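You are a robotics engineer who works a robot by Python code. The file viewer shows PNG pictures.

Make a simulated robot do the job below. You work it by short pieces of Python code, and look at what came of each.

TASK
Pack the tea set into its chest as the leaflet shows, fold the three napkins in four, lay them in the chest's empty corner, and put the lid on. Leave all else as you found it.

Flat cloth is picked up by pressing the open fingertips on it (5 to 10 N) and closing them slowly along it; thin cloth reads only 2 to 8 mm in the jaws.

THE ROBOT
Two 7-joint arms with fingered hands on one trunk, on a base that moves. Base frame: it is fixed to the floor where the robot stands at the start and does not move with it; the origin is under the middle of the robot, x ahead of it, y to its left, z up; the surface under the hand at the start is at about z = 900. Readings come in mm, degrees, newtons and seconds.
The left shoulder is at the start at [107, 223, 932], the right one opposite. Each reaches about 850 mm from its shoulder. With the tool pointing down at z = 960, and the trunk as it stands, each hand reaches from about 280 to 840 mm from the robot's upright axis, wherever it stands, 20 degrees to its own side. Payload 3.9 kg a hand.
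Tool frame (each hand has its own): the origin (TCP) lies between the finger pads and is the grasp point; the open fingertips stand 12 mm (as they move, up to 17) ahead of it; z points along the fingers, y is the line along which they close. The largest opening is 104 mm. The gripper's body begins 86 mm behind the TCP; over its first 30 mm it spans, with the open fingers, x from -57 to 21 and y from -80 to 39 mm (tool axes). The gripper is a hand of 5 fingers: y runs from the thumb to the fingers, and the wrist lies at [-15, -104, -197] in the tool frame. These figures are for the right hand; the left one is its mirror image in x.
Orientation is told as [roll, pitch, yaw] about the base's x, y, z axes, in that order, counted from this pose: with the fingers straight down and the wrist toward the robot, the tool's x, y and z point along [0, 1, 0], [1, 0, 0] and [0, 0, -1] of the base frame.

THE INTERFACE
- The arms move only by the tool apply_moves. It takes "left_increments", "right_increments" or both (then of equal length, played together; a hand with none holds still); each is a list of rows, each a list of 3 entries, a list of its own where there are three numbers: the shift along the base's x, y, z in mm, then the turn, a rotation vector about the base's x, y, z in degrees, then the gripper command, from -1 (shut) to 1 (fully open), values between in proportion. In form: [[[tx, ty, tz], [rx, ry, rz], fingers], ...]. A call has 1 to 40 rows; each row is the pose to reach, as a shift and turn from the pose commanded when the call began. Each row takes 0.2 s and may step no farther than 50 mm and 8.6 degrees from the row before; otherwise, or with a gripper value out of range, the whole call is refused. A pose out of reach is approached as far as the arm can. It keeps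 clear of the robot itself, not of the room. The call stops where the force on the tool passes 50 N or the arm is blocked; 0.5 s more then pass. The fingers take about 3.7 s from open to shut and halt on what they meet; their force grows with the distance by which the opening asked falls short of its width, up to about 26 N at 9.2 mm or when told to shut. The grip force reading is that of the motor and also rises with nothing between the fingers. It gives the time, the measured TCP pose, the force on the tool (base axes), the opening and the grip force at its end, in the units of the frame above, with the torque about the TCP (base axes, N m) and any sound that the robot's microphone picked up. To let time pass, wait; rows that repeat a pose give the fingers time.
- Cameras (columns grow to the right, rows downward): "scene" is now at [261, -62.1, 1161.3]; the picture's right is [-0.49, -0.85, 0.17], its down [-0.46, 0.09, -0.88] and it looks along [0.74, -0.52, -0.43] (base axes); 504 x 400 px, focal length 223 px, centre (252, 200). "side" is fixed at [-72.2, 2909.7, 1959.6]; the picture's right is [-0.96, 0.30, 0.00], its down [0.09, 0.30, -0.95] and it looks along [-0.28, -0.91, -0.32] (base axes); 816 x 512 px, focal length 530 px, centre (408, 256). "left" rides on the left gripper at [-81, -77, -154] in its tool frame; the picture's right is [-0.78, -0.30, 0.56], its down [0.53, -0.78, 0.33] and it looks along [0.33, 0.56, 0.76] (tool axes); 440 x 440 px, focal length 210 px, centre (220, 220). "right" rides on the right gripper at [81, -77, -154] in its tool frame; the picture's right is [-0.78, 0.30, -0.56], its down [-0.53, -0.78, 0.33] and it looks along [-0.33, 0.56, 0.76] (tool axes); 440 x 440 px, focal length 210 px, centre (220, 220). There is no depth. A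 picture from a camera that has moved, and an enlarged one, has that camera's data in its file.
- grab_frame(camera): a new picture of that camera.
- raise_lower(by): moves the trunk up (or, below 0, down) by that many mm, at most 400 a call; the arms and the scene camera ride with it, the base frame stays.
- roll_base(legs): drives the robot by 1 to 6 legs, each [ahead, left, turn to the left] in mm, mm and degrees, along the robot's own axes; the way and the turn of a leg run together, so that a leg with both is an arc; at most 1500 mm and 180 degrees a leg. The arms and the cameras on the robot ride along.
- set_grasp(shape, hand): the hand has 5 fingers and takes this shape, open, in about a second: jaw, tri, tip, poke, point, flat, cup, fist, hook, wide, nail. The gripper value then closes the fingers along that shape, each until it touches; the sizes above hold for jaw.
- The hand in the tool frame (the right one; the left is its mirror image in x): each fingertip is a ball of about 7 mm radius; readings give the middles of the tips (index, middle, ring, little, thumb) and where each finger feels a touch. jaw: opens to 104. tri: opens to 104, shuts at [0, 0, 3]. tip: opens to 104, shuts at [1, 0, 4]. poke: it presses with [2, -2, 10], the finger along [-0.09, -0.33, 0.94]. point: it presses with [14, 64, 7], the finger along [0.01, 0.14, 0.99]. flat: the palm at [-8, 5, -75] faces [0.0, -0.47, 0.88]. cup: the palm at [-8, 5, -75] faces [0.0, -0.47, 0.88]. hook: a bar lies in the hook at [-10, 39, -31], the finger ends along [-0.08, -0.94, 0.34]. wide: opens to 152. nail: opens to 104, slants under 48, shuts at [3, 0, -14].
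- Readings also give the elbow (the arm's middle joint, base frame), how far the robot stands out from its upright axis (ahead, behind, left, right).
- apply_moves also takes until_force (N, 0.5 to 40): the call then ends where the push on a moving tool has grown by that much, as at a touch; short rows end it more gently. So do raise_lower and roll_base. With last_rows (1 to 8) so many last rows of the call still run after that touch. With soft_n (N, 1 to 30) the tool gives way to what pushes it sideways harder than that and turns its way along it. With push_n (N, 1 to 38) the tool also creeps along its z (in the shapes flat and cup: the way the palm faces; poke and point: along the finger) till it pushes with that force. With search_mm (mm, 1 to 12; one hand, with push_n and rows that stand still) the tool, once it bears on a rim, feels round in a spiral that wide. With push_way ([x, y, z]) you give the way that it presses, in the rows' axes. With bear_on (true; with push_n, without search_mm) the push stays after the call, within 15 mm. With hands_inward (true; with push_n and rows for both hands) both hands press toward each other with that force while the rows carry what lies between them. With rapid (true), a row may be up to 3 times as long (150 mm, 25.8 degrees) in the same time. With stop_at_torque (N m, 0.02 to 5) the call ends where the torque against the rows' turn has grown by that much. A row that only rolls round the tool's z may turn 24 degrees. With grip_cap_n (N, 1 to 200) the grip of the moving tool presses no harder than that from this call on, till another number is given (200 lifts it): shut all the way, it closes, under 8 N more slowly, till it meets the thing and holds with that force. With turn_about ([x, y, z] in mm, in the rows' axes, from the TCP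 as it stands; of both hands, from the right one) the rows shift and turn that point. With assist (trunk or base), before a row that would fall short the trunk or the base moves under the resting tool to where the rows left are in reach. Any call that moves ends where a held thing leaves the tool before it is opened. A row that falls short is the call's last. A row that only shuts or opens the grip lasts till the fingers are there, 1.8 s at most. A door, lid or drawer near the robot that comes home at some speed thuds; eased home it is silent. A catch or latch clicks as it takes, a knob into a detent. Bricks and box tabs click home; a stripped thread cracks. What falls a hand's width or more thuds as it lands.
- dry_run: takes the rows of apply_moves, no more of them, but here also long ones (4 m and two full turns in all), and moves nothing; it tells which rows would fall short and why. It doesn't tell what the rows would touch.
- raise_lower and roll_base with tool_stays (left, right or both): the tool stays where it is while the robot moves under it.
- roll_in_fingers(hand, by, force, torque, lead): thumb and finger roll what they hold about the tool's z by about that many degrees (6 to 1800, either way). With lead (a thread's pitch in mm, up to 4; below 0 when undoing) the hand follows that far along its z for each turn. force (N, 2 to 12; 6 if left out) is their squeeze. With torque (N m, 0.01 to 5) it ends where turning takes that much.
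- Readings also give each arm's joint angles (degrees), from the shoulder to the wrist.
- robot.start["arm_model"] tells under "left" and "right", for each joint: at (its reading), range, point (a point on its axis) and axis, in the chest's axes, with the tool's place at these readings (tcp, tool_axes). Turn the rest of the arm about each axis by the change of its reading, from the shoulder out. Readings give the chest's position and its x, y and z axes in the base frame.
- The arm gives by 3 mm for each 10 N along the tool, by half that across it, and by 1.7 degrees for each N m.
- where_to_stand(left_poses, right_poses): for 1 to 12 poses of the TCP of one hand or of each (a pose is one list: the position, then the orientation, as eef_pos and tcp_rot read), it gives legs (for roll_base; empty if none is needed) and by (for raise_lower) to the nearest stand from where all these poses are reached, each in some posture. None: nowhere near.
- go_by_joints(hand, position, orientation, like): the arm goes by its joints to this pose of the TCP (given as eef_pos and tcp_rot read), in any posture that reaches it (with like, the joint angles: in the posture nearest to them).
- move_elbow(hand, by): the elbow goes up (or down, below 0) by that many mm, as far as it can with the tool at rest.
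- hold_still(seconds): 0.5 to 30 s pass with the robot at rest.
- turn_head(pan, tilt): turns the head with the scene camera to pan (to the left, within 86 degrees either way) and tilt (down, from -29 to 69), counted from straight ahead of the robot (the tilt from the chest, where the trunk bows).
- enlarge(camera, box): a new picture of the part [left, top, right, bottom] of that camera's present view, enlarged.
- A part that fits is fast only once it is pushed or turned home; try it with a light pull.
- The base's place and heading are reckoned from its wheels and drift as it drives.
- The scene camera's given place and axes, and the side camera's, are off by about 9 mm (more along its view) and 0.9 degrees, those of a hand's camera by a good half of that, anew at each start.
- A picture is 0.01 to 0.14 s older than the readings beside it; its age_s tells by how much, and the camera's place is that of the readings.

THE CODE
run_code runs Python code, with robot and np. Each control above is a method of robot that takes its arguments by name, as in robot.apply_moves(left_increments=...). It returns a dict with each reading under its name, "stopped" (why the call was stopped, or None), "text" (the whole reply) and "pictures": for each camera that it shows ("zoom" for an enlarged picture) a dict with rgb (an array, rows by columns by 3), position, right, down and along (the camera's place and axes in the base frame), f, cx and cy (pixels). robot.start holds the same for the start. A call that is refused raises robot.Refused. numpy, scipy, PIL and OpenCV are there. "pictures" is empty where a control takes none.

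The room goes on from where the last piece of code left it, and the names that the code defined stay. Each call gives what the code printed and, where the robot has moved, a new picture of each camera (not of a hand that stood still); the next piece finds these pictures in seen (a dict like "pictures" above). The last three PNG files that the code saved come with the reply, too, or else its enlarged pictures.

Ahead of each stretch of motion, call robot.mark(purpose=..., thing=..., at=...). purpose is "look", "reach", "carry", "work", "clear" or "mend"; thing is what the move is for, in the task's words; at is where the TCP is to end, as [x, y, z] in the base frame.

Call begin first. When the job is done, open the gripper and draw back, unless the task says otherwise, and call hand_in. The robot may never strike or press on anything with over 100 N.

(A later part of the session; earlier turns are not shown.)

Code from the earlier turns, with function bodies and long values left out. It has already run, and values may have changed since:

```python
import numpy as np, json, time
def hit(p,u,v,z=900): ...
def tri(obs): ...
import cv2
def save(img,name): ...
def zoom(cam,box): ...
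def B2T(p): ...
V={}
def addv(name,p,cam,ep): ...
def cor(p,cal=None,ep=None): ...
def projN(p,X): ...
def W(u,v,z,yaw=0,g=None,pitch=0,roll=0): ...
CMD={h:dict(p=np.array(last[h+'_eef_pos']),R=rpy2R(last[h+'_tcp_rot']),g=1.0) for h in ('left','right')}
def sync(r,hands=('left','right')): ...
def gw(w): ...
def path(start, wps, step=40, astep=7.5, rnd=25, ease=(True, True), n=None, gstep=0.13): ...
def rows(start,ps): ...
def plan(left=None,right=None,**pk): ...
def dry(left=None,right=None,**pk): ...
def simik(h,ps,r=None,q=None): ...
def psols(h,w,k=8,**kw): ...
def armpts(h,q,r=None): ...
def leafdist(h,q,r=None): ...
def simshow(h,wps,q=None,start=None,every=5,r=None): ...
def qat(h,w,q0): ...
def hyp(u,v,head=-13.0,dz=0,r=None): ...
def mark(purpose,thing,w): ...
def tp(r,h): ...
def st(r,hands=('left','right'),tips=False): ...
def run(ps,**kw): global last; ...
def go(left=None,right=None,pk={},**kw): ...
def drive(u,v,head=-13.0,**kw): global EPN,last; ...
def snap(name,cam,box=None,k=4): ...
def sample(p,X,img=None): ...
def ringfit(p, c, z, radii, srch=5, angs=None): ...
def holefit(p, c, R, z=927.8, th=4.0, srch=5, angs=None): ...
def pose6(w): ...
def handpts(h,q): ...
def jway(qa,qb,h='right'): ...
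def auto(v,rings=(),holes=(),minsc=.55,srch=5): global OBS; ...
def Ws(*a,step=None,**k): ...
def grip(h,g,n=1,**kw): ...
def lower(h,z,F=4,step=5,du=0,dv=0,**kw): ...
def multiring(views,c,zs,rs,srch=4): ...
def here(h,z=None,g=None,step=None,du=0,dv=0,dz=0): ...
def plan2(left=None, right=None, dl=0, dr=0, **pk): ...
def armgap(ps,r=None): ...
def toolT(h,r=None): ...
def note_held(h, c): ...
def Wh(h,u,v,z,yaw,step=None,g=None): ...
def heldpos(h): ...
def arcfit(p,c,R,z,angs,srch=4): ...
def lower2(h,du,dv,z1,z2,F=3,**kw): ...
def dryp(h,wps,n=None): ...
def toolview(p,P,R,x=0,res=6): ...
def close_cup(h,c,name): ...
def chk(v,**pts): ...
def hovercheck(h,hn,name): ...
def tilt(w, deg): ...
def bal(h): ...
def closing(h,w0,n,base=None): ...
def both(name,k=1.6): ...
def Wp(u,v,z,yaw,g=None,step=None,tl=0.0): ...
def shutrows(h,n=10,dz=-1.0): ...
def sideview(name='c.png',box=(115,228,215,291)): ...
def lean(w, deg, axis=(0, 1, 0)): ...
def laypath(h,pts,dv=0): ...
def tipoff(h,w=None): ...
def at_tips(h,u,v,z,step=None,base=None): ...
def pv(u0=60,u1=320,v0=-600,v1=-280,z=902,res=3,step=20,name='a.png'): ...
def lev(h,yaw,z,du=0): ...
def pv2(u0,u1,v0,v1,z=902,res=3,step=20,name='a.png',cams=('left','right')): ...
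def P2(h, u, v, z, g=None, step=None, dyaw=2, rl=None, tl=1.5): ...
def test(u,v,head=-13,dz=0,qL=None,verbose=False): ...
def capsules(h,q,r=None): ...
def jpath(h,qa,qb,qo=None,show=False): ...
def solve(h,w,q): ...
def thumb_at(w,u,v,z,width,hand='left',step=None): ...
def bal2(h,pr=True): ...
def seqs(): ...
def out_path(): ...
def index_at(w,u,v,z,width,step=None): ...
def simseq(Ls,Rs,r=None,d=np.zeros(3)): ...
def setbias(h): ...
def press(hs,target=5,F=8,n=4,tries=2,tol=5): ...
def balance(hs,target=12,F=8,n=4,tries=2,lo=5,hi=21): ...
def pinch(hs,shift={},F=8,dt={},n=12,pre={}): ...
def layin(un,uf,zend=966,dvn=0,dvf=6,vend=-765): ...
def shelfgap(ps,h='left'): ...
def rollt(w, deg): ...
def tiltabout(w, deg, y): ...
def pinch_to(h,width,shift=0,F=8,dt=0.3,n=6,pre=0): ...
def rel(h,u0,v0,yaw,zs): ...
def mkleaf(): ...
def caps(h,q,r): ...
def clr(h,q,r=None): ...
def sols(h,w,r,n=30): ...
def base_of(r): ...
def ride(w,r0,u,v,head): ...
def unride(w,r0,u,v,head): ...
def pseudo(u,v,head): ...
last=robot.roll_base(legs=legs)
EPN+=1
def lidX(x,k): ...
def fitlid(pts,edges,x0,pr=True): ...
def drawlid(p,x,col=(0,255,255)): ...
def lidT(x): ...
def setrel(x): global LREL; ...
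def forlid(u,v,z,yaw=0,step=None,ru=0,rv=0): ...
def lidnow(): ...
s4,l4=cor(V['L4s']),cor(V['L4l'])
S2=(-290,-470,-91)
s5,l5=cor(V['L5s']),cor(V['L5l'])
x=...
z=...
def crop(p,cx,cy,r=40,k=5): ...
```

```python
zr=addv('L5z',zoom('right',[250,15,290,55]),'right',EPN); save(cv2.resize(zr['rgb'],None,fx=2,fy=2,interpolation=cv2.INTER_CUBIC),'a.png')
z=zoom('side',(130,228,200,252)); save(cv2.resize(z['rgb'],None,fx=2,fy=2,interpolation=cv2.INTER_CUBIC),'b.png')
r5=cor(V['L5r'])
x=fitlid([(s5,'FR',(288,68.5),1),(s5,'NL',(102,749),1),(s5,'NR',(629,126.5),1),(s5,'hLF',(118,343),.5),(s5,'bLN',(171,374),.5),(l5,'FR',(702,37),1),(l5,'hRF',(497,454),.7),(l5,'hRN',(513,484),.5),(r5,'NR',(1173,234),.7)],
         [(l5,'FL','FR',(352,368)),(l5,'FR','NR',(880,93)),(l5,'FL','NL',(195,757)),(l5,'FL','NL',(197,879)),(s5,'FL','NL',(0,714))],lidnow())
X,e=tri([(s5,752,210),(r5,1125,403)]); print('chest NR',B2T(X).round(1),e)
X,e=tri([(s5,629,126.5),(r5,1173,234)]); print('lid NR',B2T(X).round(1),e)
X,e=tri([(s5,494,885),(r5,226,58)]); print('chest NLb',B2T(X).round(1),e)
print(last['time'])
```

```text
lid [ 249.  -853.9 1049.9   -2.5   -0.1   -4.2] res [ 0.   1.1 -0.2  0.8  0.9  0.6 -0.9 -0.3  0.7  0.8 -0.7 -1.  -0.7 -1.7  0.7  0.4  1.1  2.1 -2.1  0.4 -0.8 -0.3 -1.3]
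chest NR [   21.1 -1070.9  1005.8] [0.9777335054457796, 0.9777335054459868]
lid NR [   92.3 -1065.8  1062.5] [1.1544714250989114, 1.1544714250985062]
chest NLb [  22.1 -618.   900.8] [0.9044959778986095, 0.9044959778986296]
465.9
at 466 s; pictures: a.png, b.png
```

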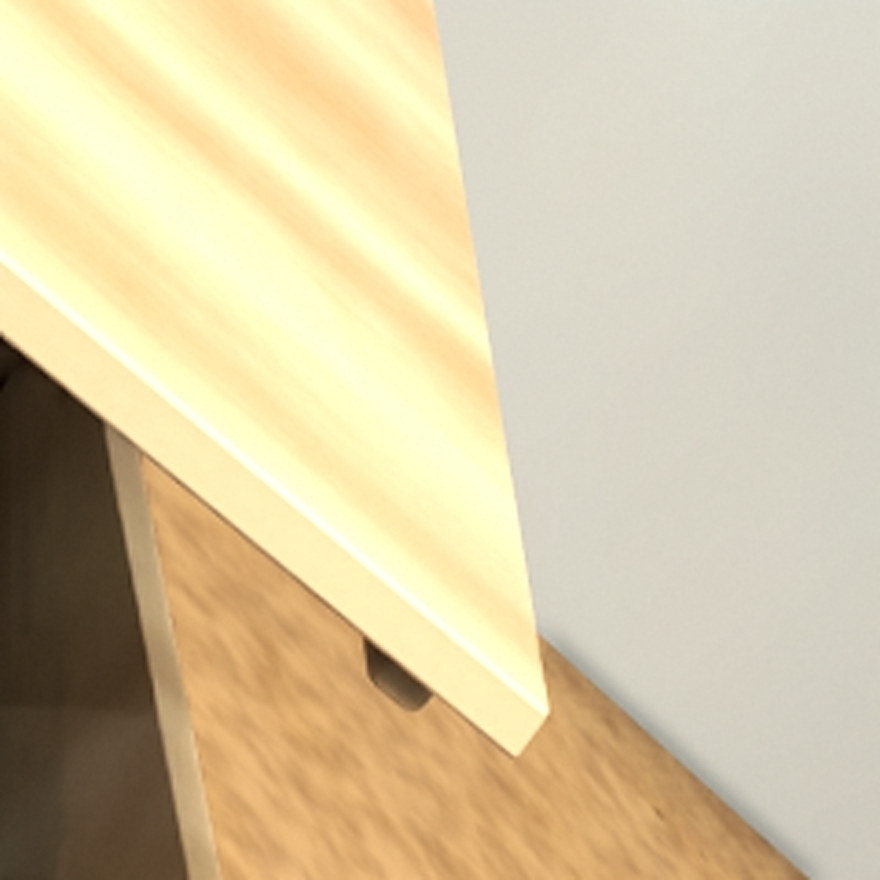

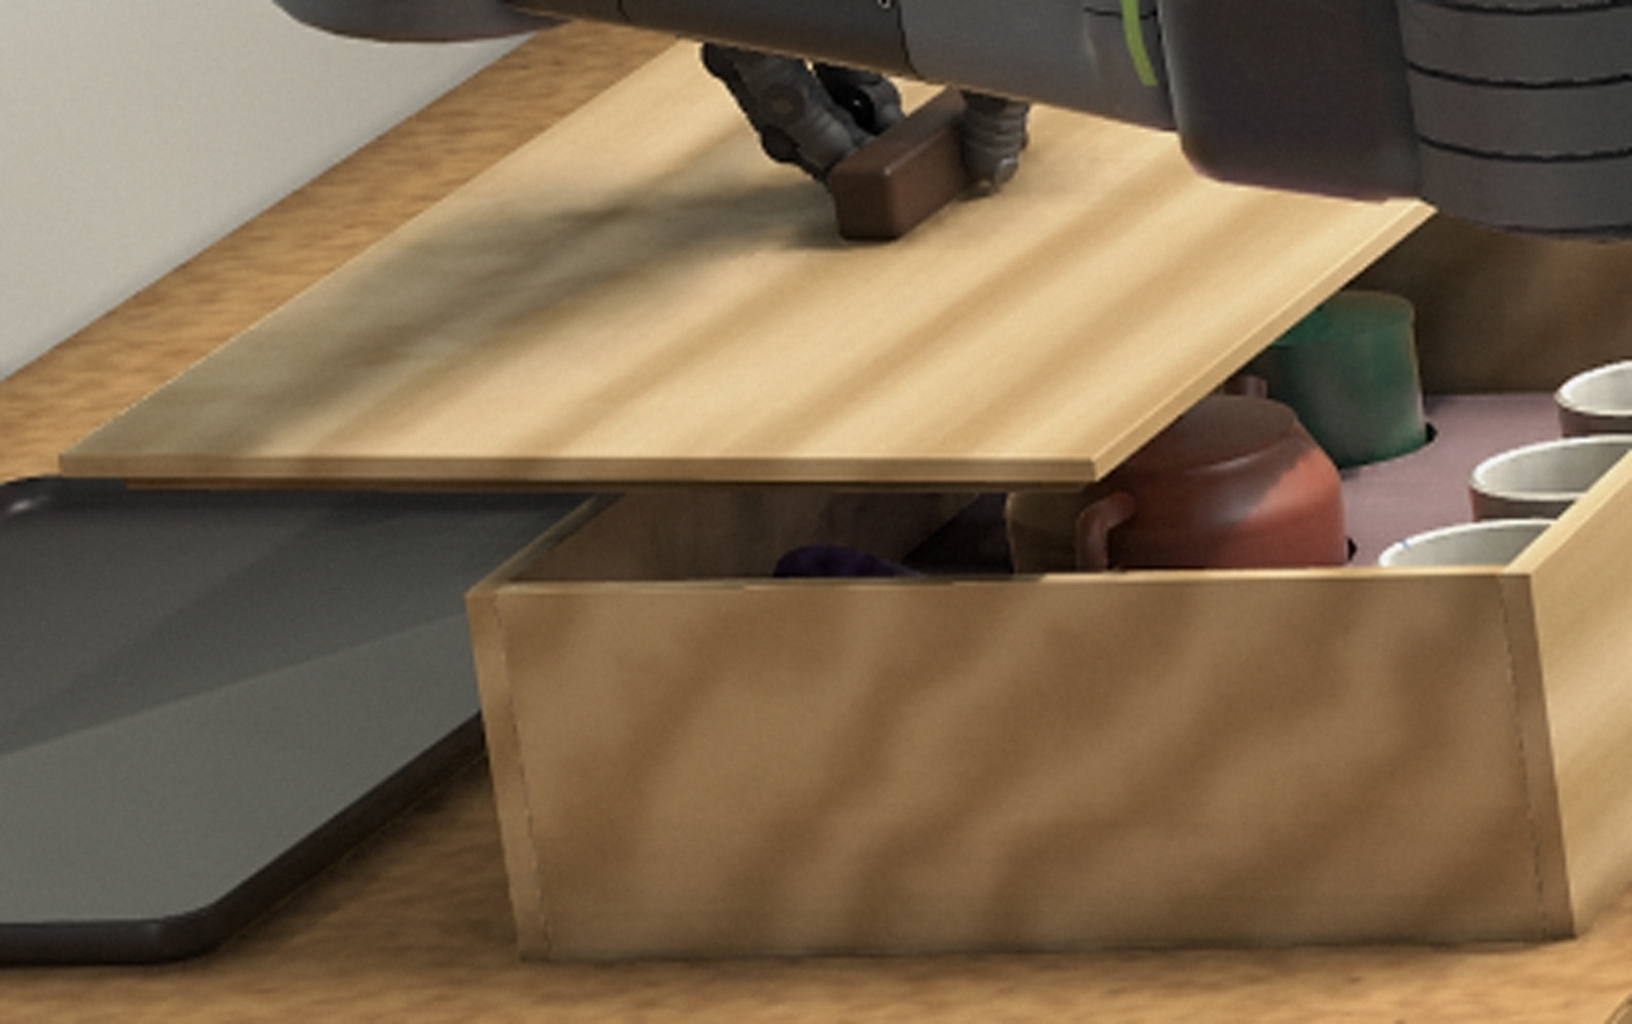

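```python
setrel(x)
CH=(161.8,-847.4,0.25)
L=[forlid(185,-849,1042,1.0,ru=0.3,step=26),forlid(CH[0],CH[1],1023,CH[2]+1.1,ru=0.6,step=14)]
ps=plan(L); o=simik('left',ps['left']); print(len(o),round(max(a[1] for a in o),1),o[-1][0].round())
mark('carry','chest lid',L[-1]); run(ps); st(last,['left'],tips=True); print(lidnow().round(1))
snap('L6s','scene',[0,70,230,300],5); snap('L6l','left',None,2)
save(drawlid(cor(V['L6s']),lidnow()),'a.png'); save(drawlid(cor(V['L6l']),lidnow()),'b.png')
z=zoom('side',(145,222,215,262)); save(cv2.resize(z['rgb'],None,fx=2,fy=2,interpolation=cv2.INTER_CUBIC),'c.png')
```

```text
lid in hand [ 6.4 -0.8 13.5] [-1.8 -1.5  3.7]
6 0.4 [  99.   54.  -94.  102.   65. -112.  117.]
t 467.5 stopped None
  left T [ 162.3 -855.3 1036. ] [ 2.4  1.4 -2.3] F [ 0.2  0.3 -3.3] Tq [-0.03, 0.06, -0.02] w 11.6 g 25.8 elb [ 221. -585. 1246.] J [ 104.   54. -101.  102.   67. -108.  118.]
    tips [[-4.8, 14.5, 4.1], [11.2, 13.2, 4.2], [27.8, 11.8, 0.6], [42.5, 9.6, -11.9], [0.7, -12.5, 3.4]]
   left_touch : [[-5.3, 9.6, 4.1], [11.5, 9.1, 4.2], [28.4, 7.9, 0.4], None, [0.4, -9.2, 1.8]]
   left joints allow a turn about the tool's z of : [250.0, -80.0]
[ 161.4 -848.4 1022.8    0.7   -0.2    1.3]
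at 468 s; pictures: scene, left, side, a.png, b.png, c.png
```

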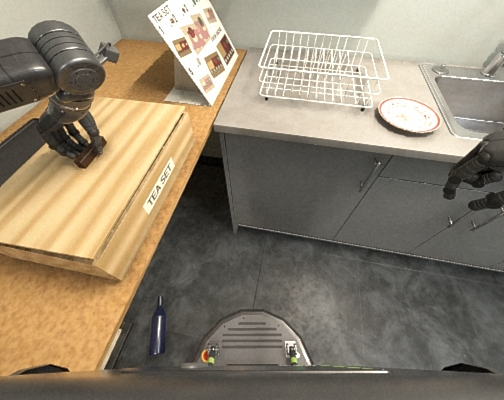

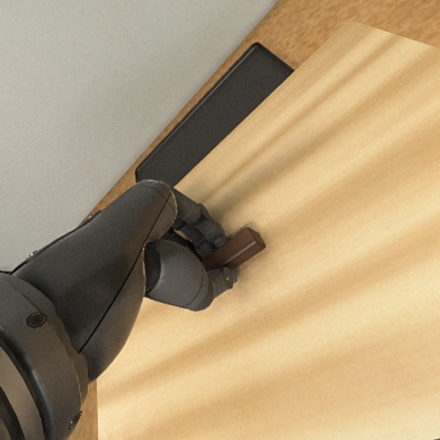

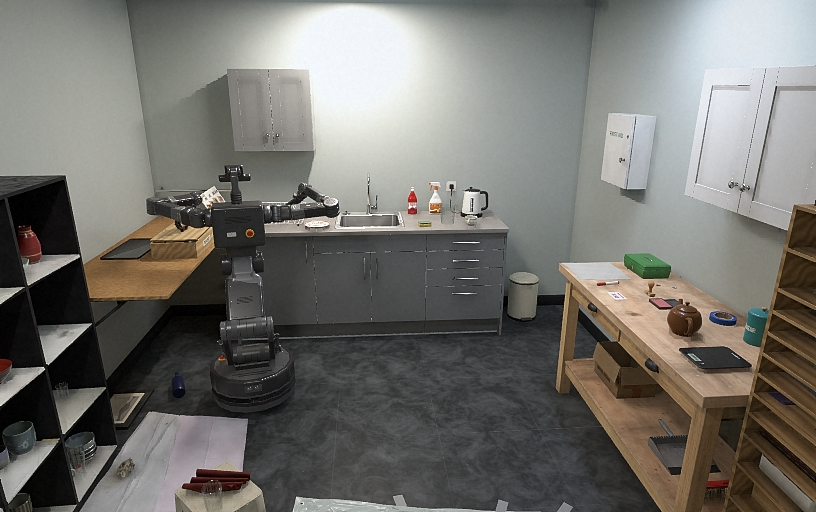

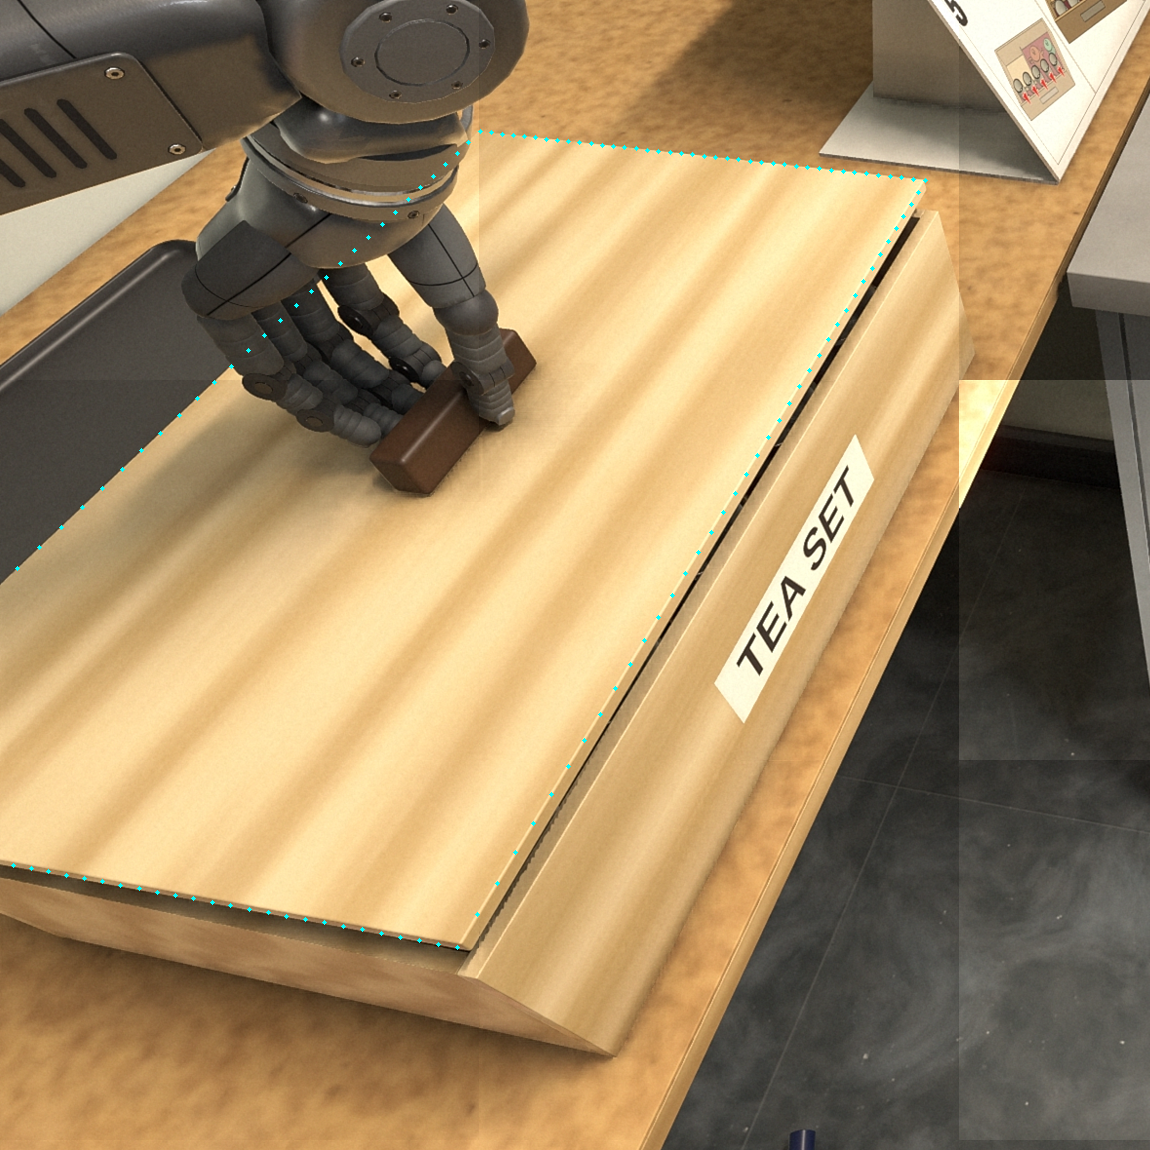

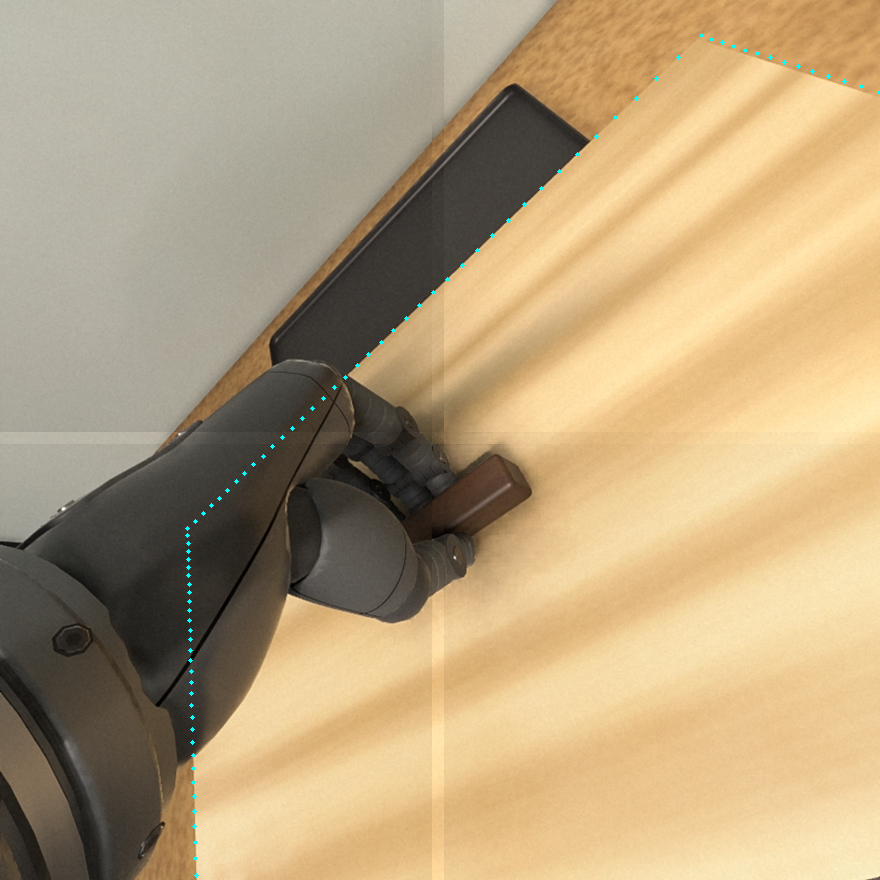

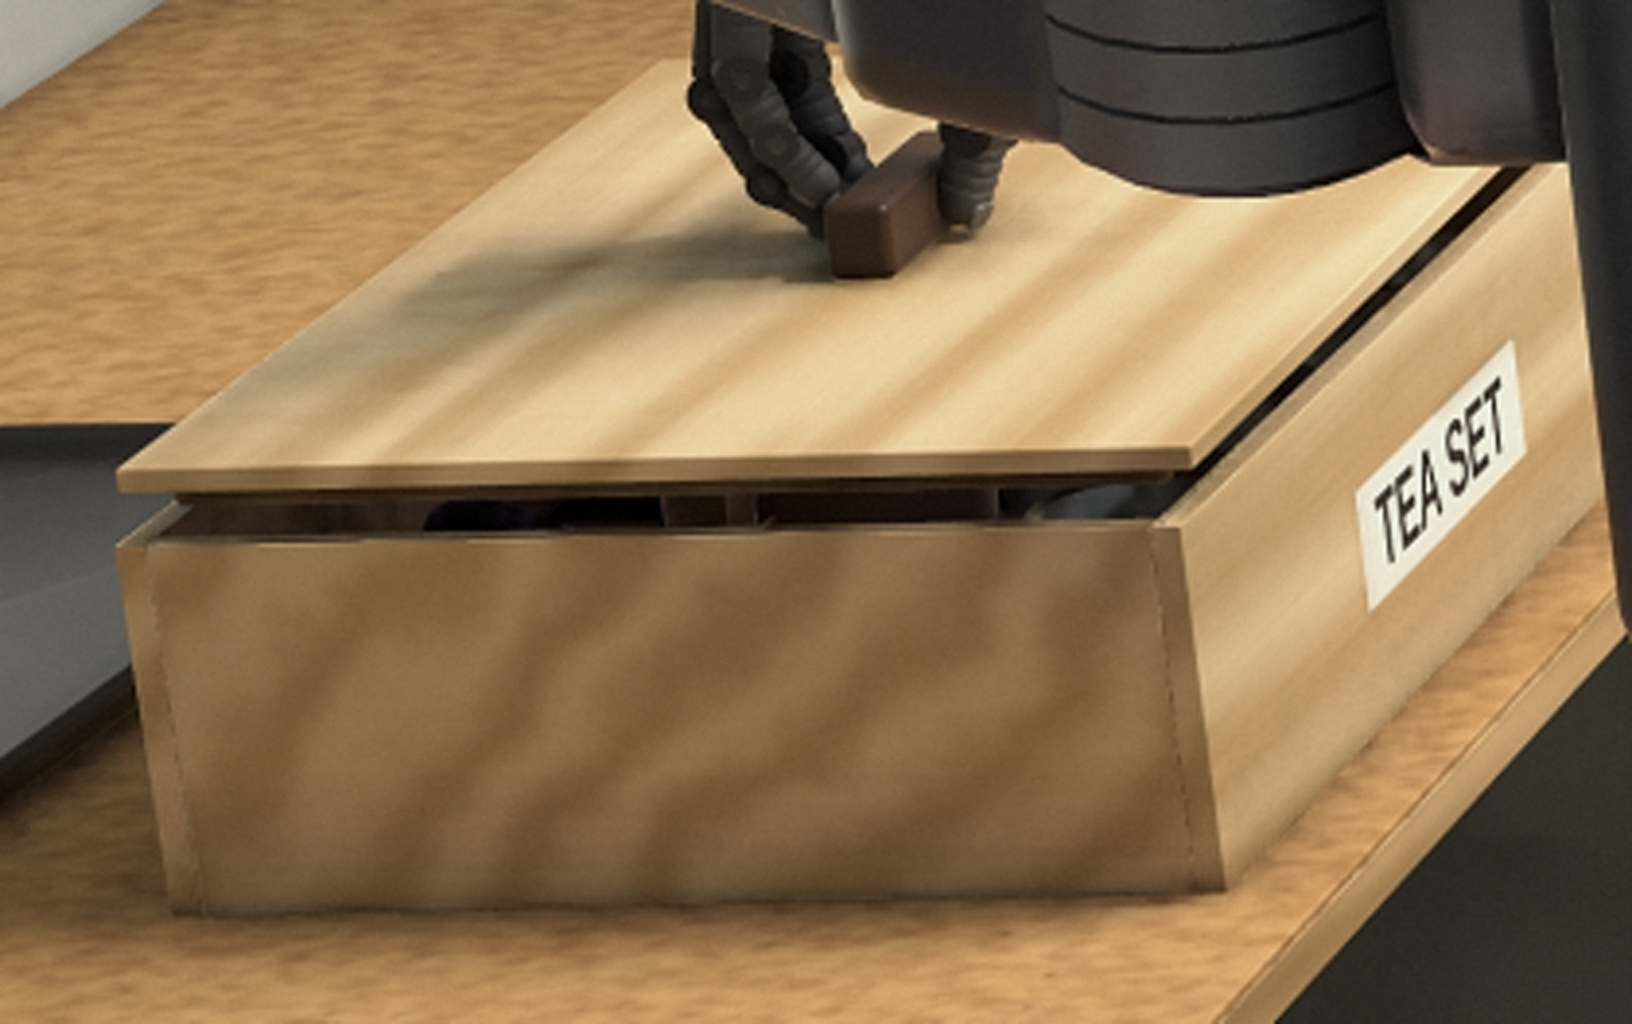

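```python
s6,l6=cor(V['L6s']),cor(V['L6l'])
save(np.vstack([np.hstack([crop(s6,458,944,50,5),crop(s6,924,181,50,5)]),np.hstack([crop(s6,476,978,50,5),crop(s6,937,212,50,5)])]),'a.png')
x=fitlid([(s6,'NL',(458,943),1),(s6,'NR',(923,181),1),(s6,'hLF',(368,459),.5),(s6,'bLN',(428,496),.5),(l6,'FR',(699,39),1),(l6,'hRF',(497,454),.7),(l6,'hRN',(513,484),.5)],
         [(l6,'FL','FR',(352,371)),(l6,'FR','NR',(880,96)),(l6,'FL','NL',(194,757)),(l6,'FL','NL',(196,879)),(s6,'FL','NL',(0,859)),(s6,'FL','FR',(0,584)),(s6,'FL','FR',(232,366)),(s6,'FR','NR',(500,132))],lidnow())
for k in ('FL','NL','FR','NR'): print(k,lidX(x,k).round(1))
for n,a,z in [('NL',(476,978),1002.5),('NR',(937,212),1002.5),('left edge',(0,879),1002.5)]: print(n,B2T(hit(s6,*a,z)).round(1))
for n,a,z in [('lid NL',(458,943),lidX(x,'NL')[2]),('lid NR',(923,181),lidX(x,'NR')[2]),('lid left edge',(0,859),lidX(x,'NL')[2])]: print(n,B2T(hit(s6,*a,z)).round(1))
snap('L6r','right',[120,0,290,120],6); save(V['L6r']['rgb'],'b.png')
```

```text
lid [ 161.3 -848.3 1022.6    0.8   -0.2    1.5] res [ 0.7  1.3  0.7  0.1 -0.6 -0.1  0.8  0.6  0.2 -0.2 -0.6 -1.8  0.8  0.2 -0.3  0.1 -0.9 -0.3 -0.9 -0.3 -0.2 -1. ]
FL [ 293.2 -616.2 1026.3]
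NL [  17.3 -623.5 1025.5]
FR [  305.4 -1073.   1019.7]
NR [   29.5 -1080.3  1018.9]
NL [  23.3 -619.2 1002.5]
NR [   24.9 -1076.2  1002.5]
left edge [ 217.5 -618.2 1002.5]
lid NL [  18.7 -624.5 1025.5]
lid NR [   30.7 -1080.3  1018.9]
lid left edge [ 194.6 -620.4 1025.5]
at 468 s; pictures: a.png, b.png
```

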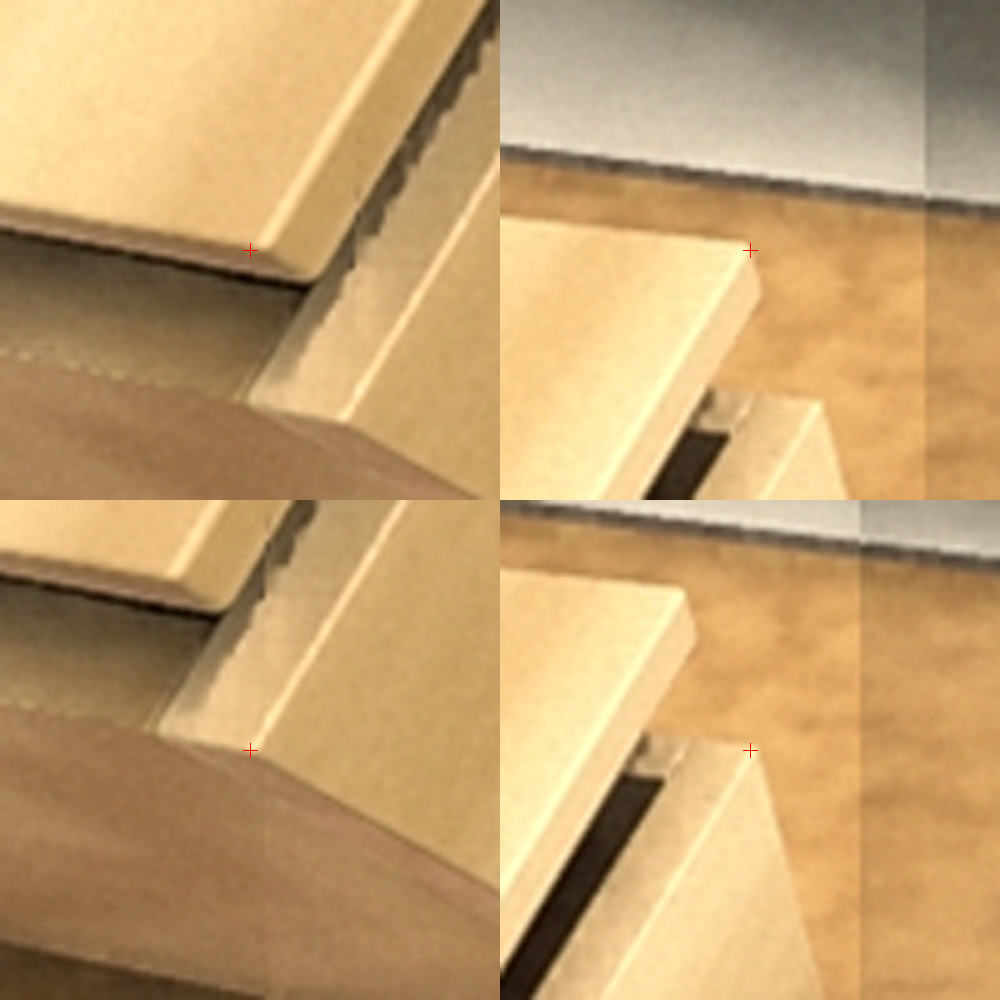

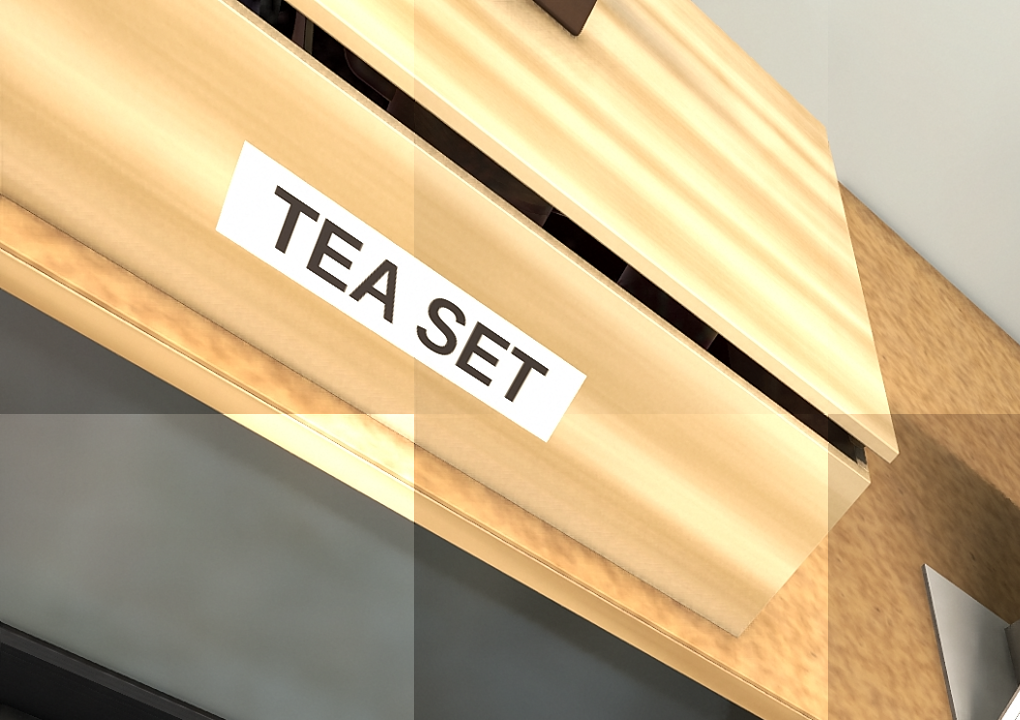

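```python
setrel(x); setbias('left'); F0=np.array(last['left_ft_force'])
L=[forlid(161.4,-846.8,1019,0.25,step=2.5),forlid(161.4,-846.8,1006,0.25,step=2.5)]
ps=plan(L,astep=0.6,rnd=0); print(len(ps['left']))
mark('carry','chest lid',forlid(161.4,-846.8,1008.5,0.25)); run(ps,until_force=5); st(last,['left'],tips=True); print(lidnow().round(1))
snap('L7s','scene',[0,70,230,300],5); save(V['L7s']['rgb'],'a.png')
snap('L7r','right',[120,0,290,120],6); save(V['L7r']['rgb'],'b.png')
z=zoom('side',(145,222,215,262)); save(cv2.resize(z['rgb'],None,fx=2,fy=2,interpolation=cv2.INTER_CUBIC),'c.png')
```

```text
lid in hand [ 6.4 -0.9 13.7] [-1.6 -1.5  3.9]
8
!! ended off the aim stopped in row 8 (left hand): the force on the tool changed by as much as was asked; the commanded pose now lies on the row's line, as far along as the tool got {'left': array([-0.4, -0.8,  4.8])}
t 469.8 stopped stopped in row 8 (left hand): the force on the tool changed by as much as was asked; the commanded pose now lies on the row's line, as far along as the tool got
  left T [ 161.8 -854.5 1024.3] [ 1.7  1.3 -3.6] F [ 0.4  0.4 -3. ] Tq [-0.03, 0.09, -0.02] w 11.8 g 26.4 elb [ 224. -583. 1240.] J [ 102.   55. -101.  103.   66. -106.  118.]
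    tips [[-4.8, 14.5, 4.1], [11.2, 13.2, 4.2], [27.8, 11.8, 0.6], [42.5, 9.6, -11.9], [0.7, -12.5, 3.4]]
   left_touch : [[-5.4, 10.8, 3.4], [11.4, 8.1, 3.7], [28.4, 8.4, -0.1], None, [1.2, -9.3, 1.7]]
   left joints allow a turn about the tool's z of : [260.0, -80.0]
   stopped in row 8 (left hand) : the force on the tool changed by as much as was asked; the commanded pose now lies on the row's line, as far along as the tool got
[ 161.  -847.6 1010.8    0.1   -0.2    0.2]
at 470 s; pictures: scene, left, side, a.png, b.png, c.png
```

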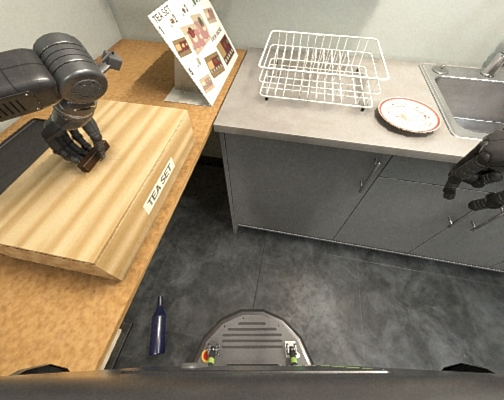

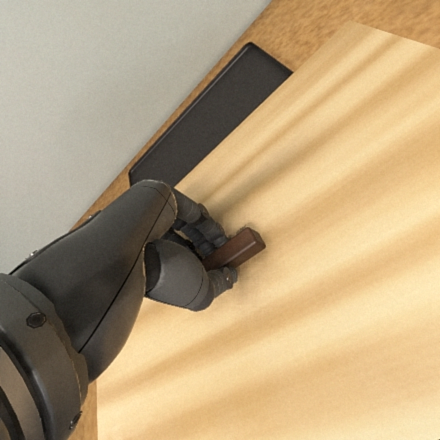

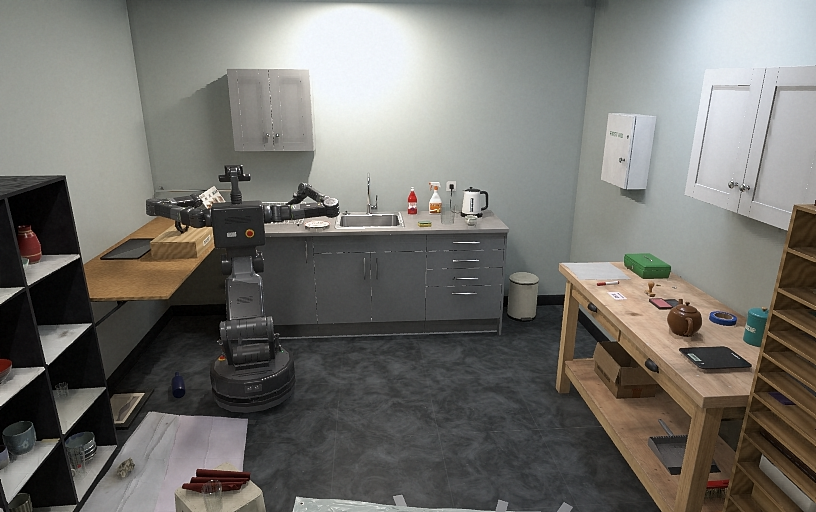

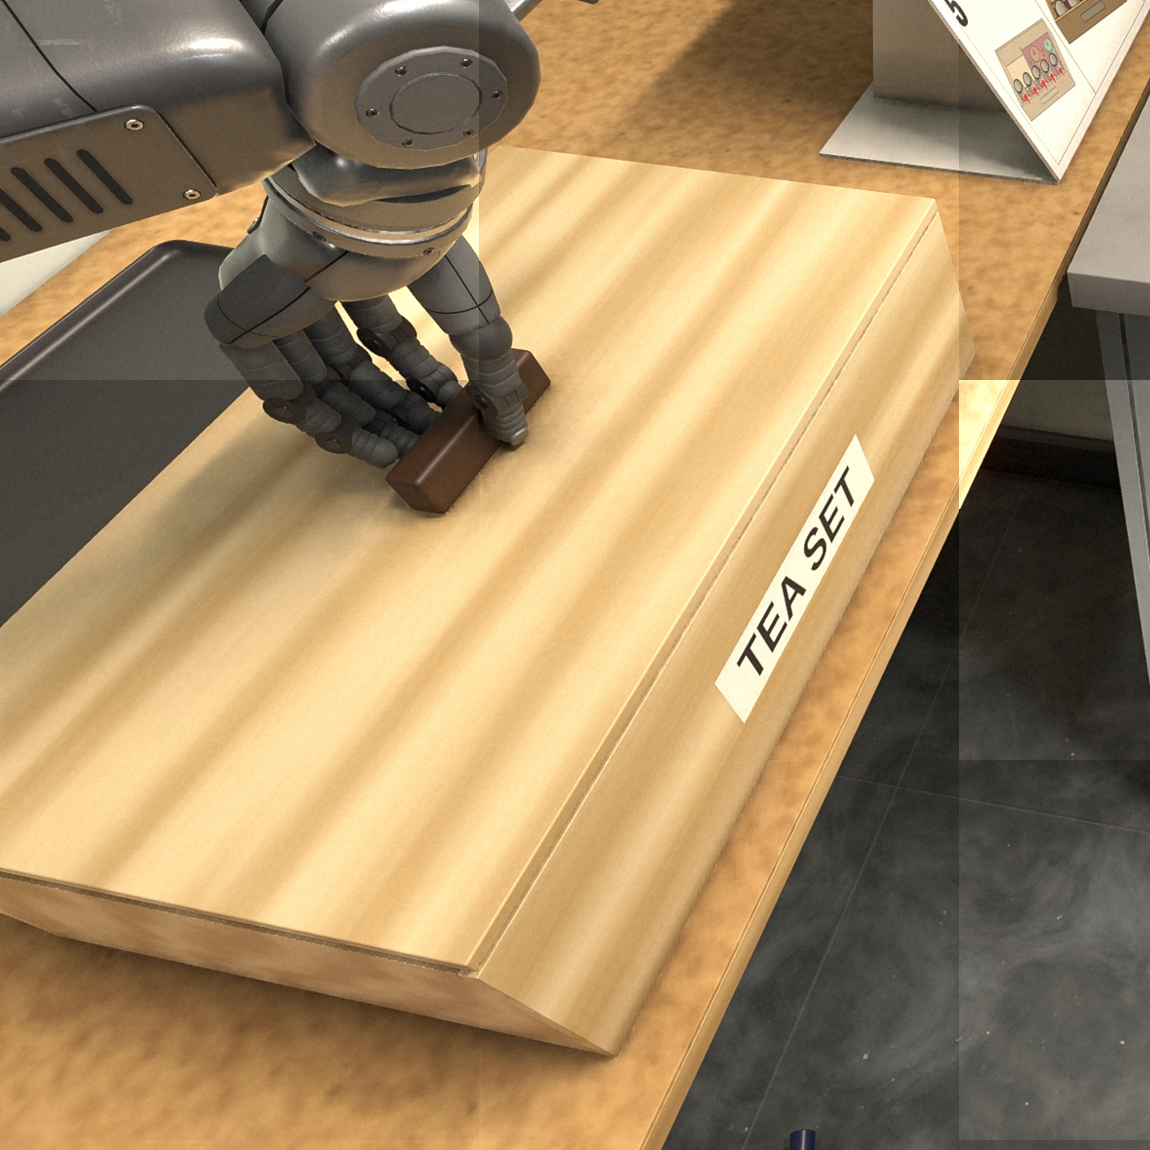

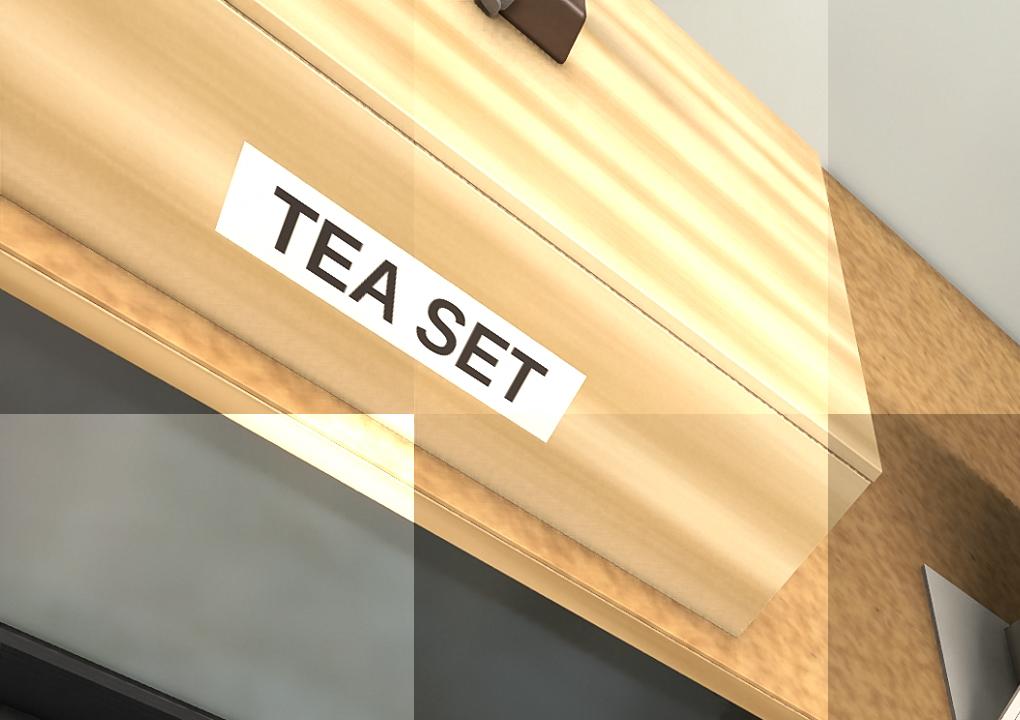

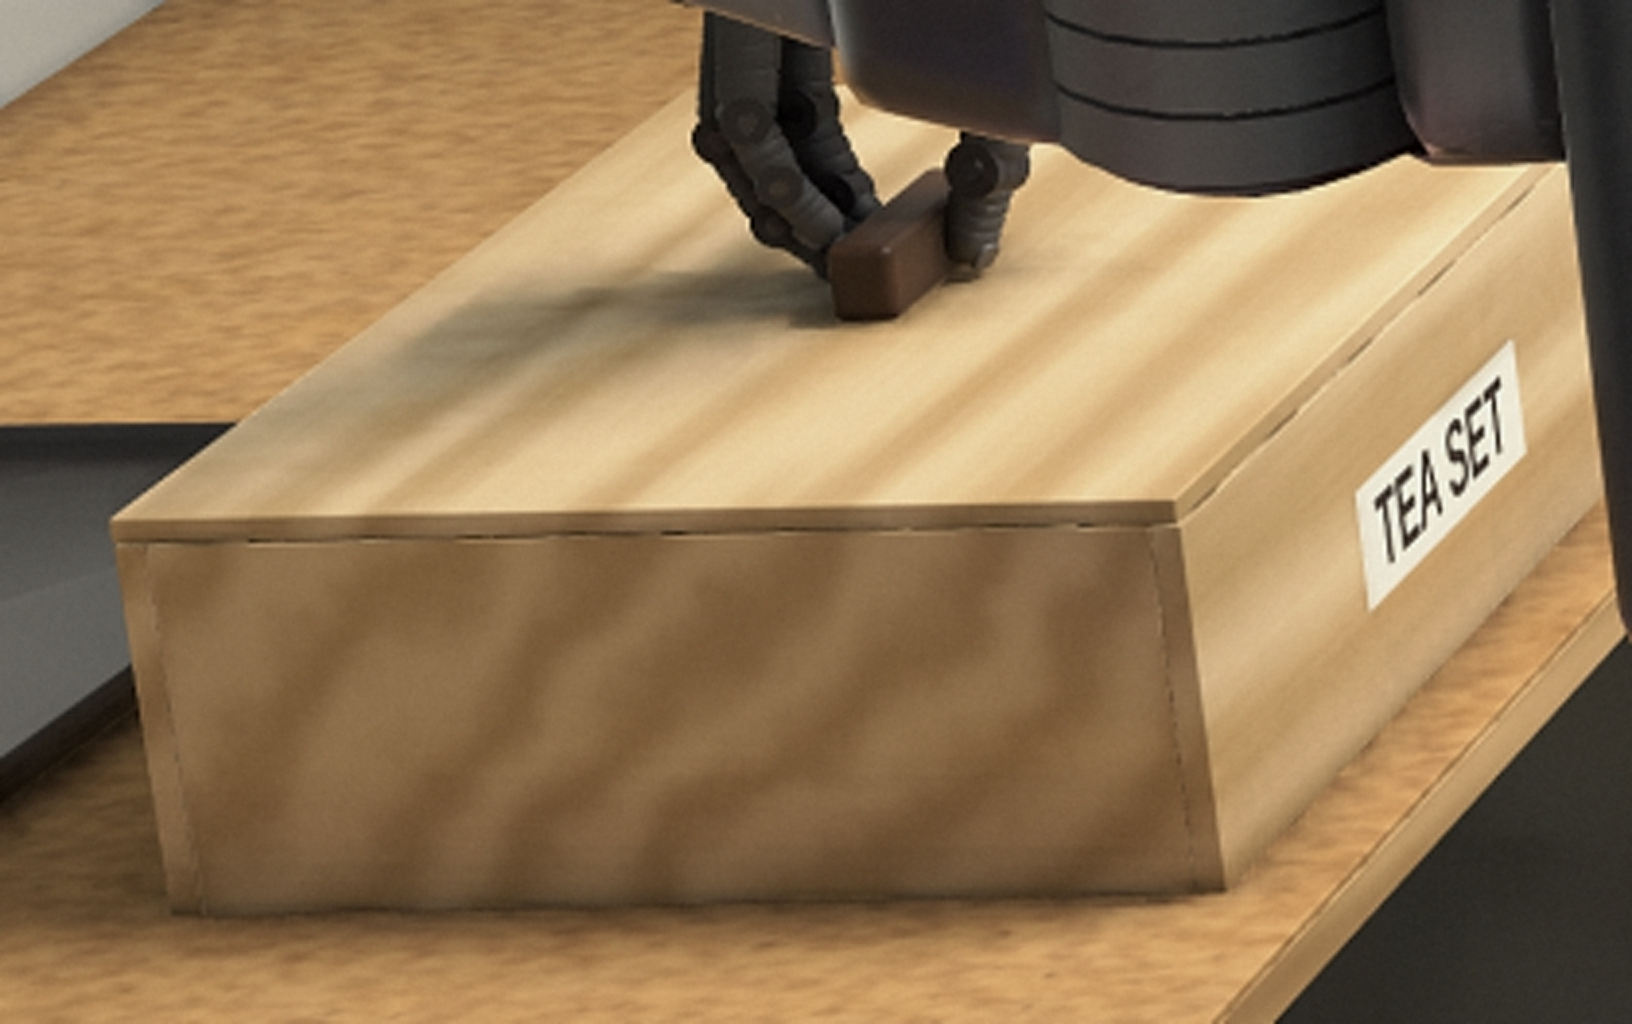

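```python
w=here('left',dv=1.3,g=-1.0); w2=here('left',dv=1.3,dz=-1.5,g=-1.0); mark('work','chest lid',w2)
run({'left':[w,w2,w2,w2]},push_n=7); st(last,['left'],tips=True); print(lidnow().round(1))
z=zoom('side',(145,222,215,262)); save(cv2.resize(z['rgb'],None,fx=2,fy=2,interpolation=cv2.INTER_CUBIC),'c.png')
snap('L8s','scene',[0,70,230,300],5); save(V['L8s']['rgb'],'a.png')
```

```text
t 471.0 stopped None
  left T [ 161.5 -852.5 1023.9] [ 1.6  1.2 -3.6] F [0.4 0.4 4.3] Tq [0.02, 0.06, -0.03] w 11.9 g 26.1 elb [ 225. -581. 1240.] J [ 102.   55. -101.  103.   66. -106.  118.]
    tips [[-4.8, 14.5, 4.1], [11.2, 13.2, 4.2], [27.8, 11.8, 0.6], [42.5, 9.6, -11.9], [1.0, -13.1, 1.7]]
   left_mean force : [0.39, -0.02, 5.03]
   left_touch : [[-4.8, 9.8, 4.0], [11.3, 9.1, 4.3], [26.9, 6.5, 0.3], [42.3, 5.3, -7.4], [1.0, -9.5, 2.1]]
   right_mean force : [0.12, 0.05, -0.41]
   left joints allow a turn about the tool's z of : [260.0, -80.0]
[ 160.8 -845.6 1010.4    0.    -0.3    0.2]
at 471 s; pictures: scene, side, c.png, a.png
```

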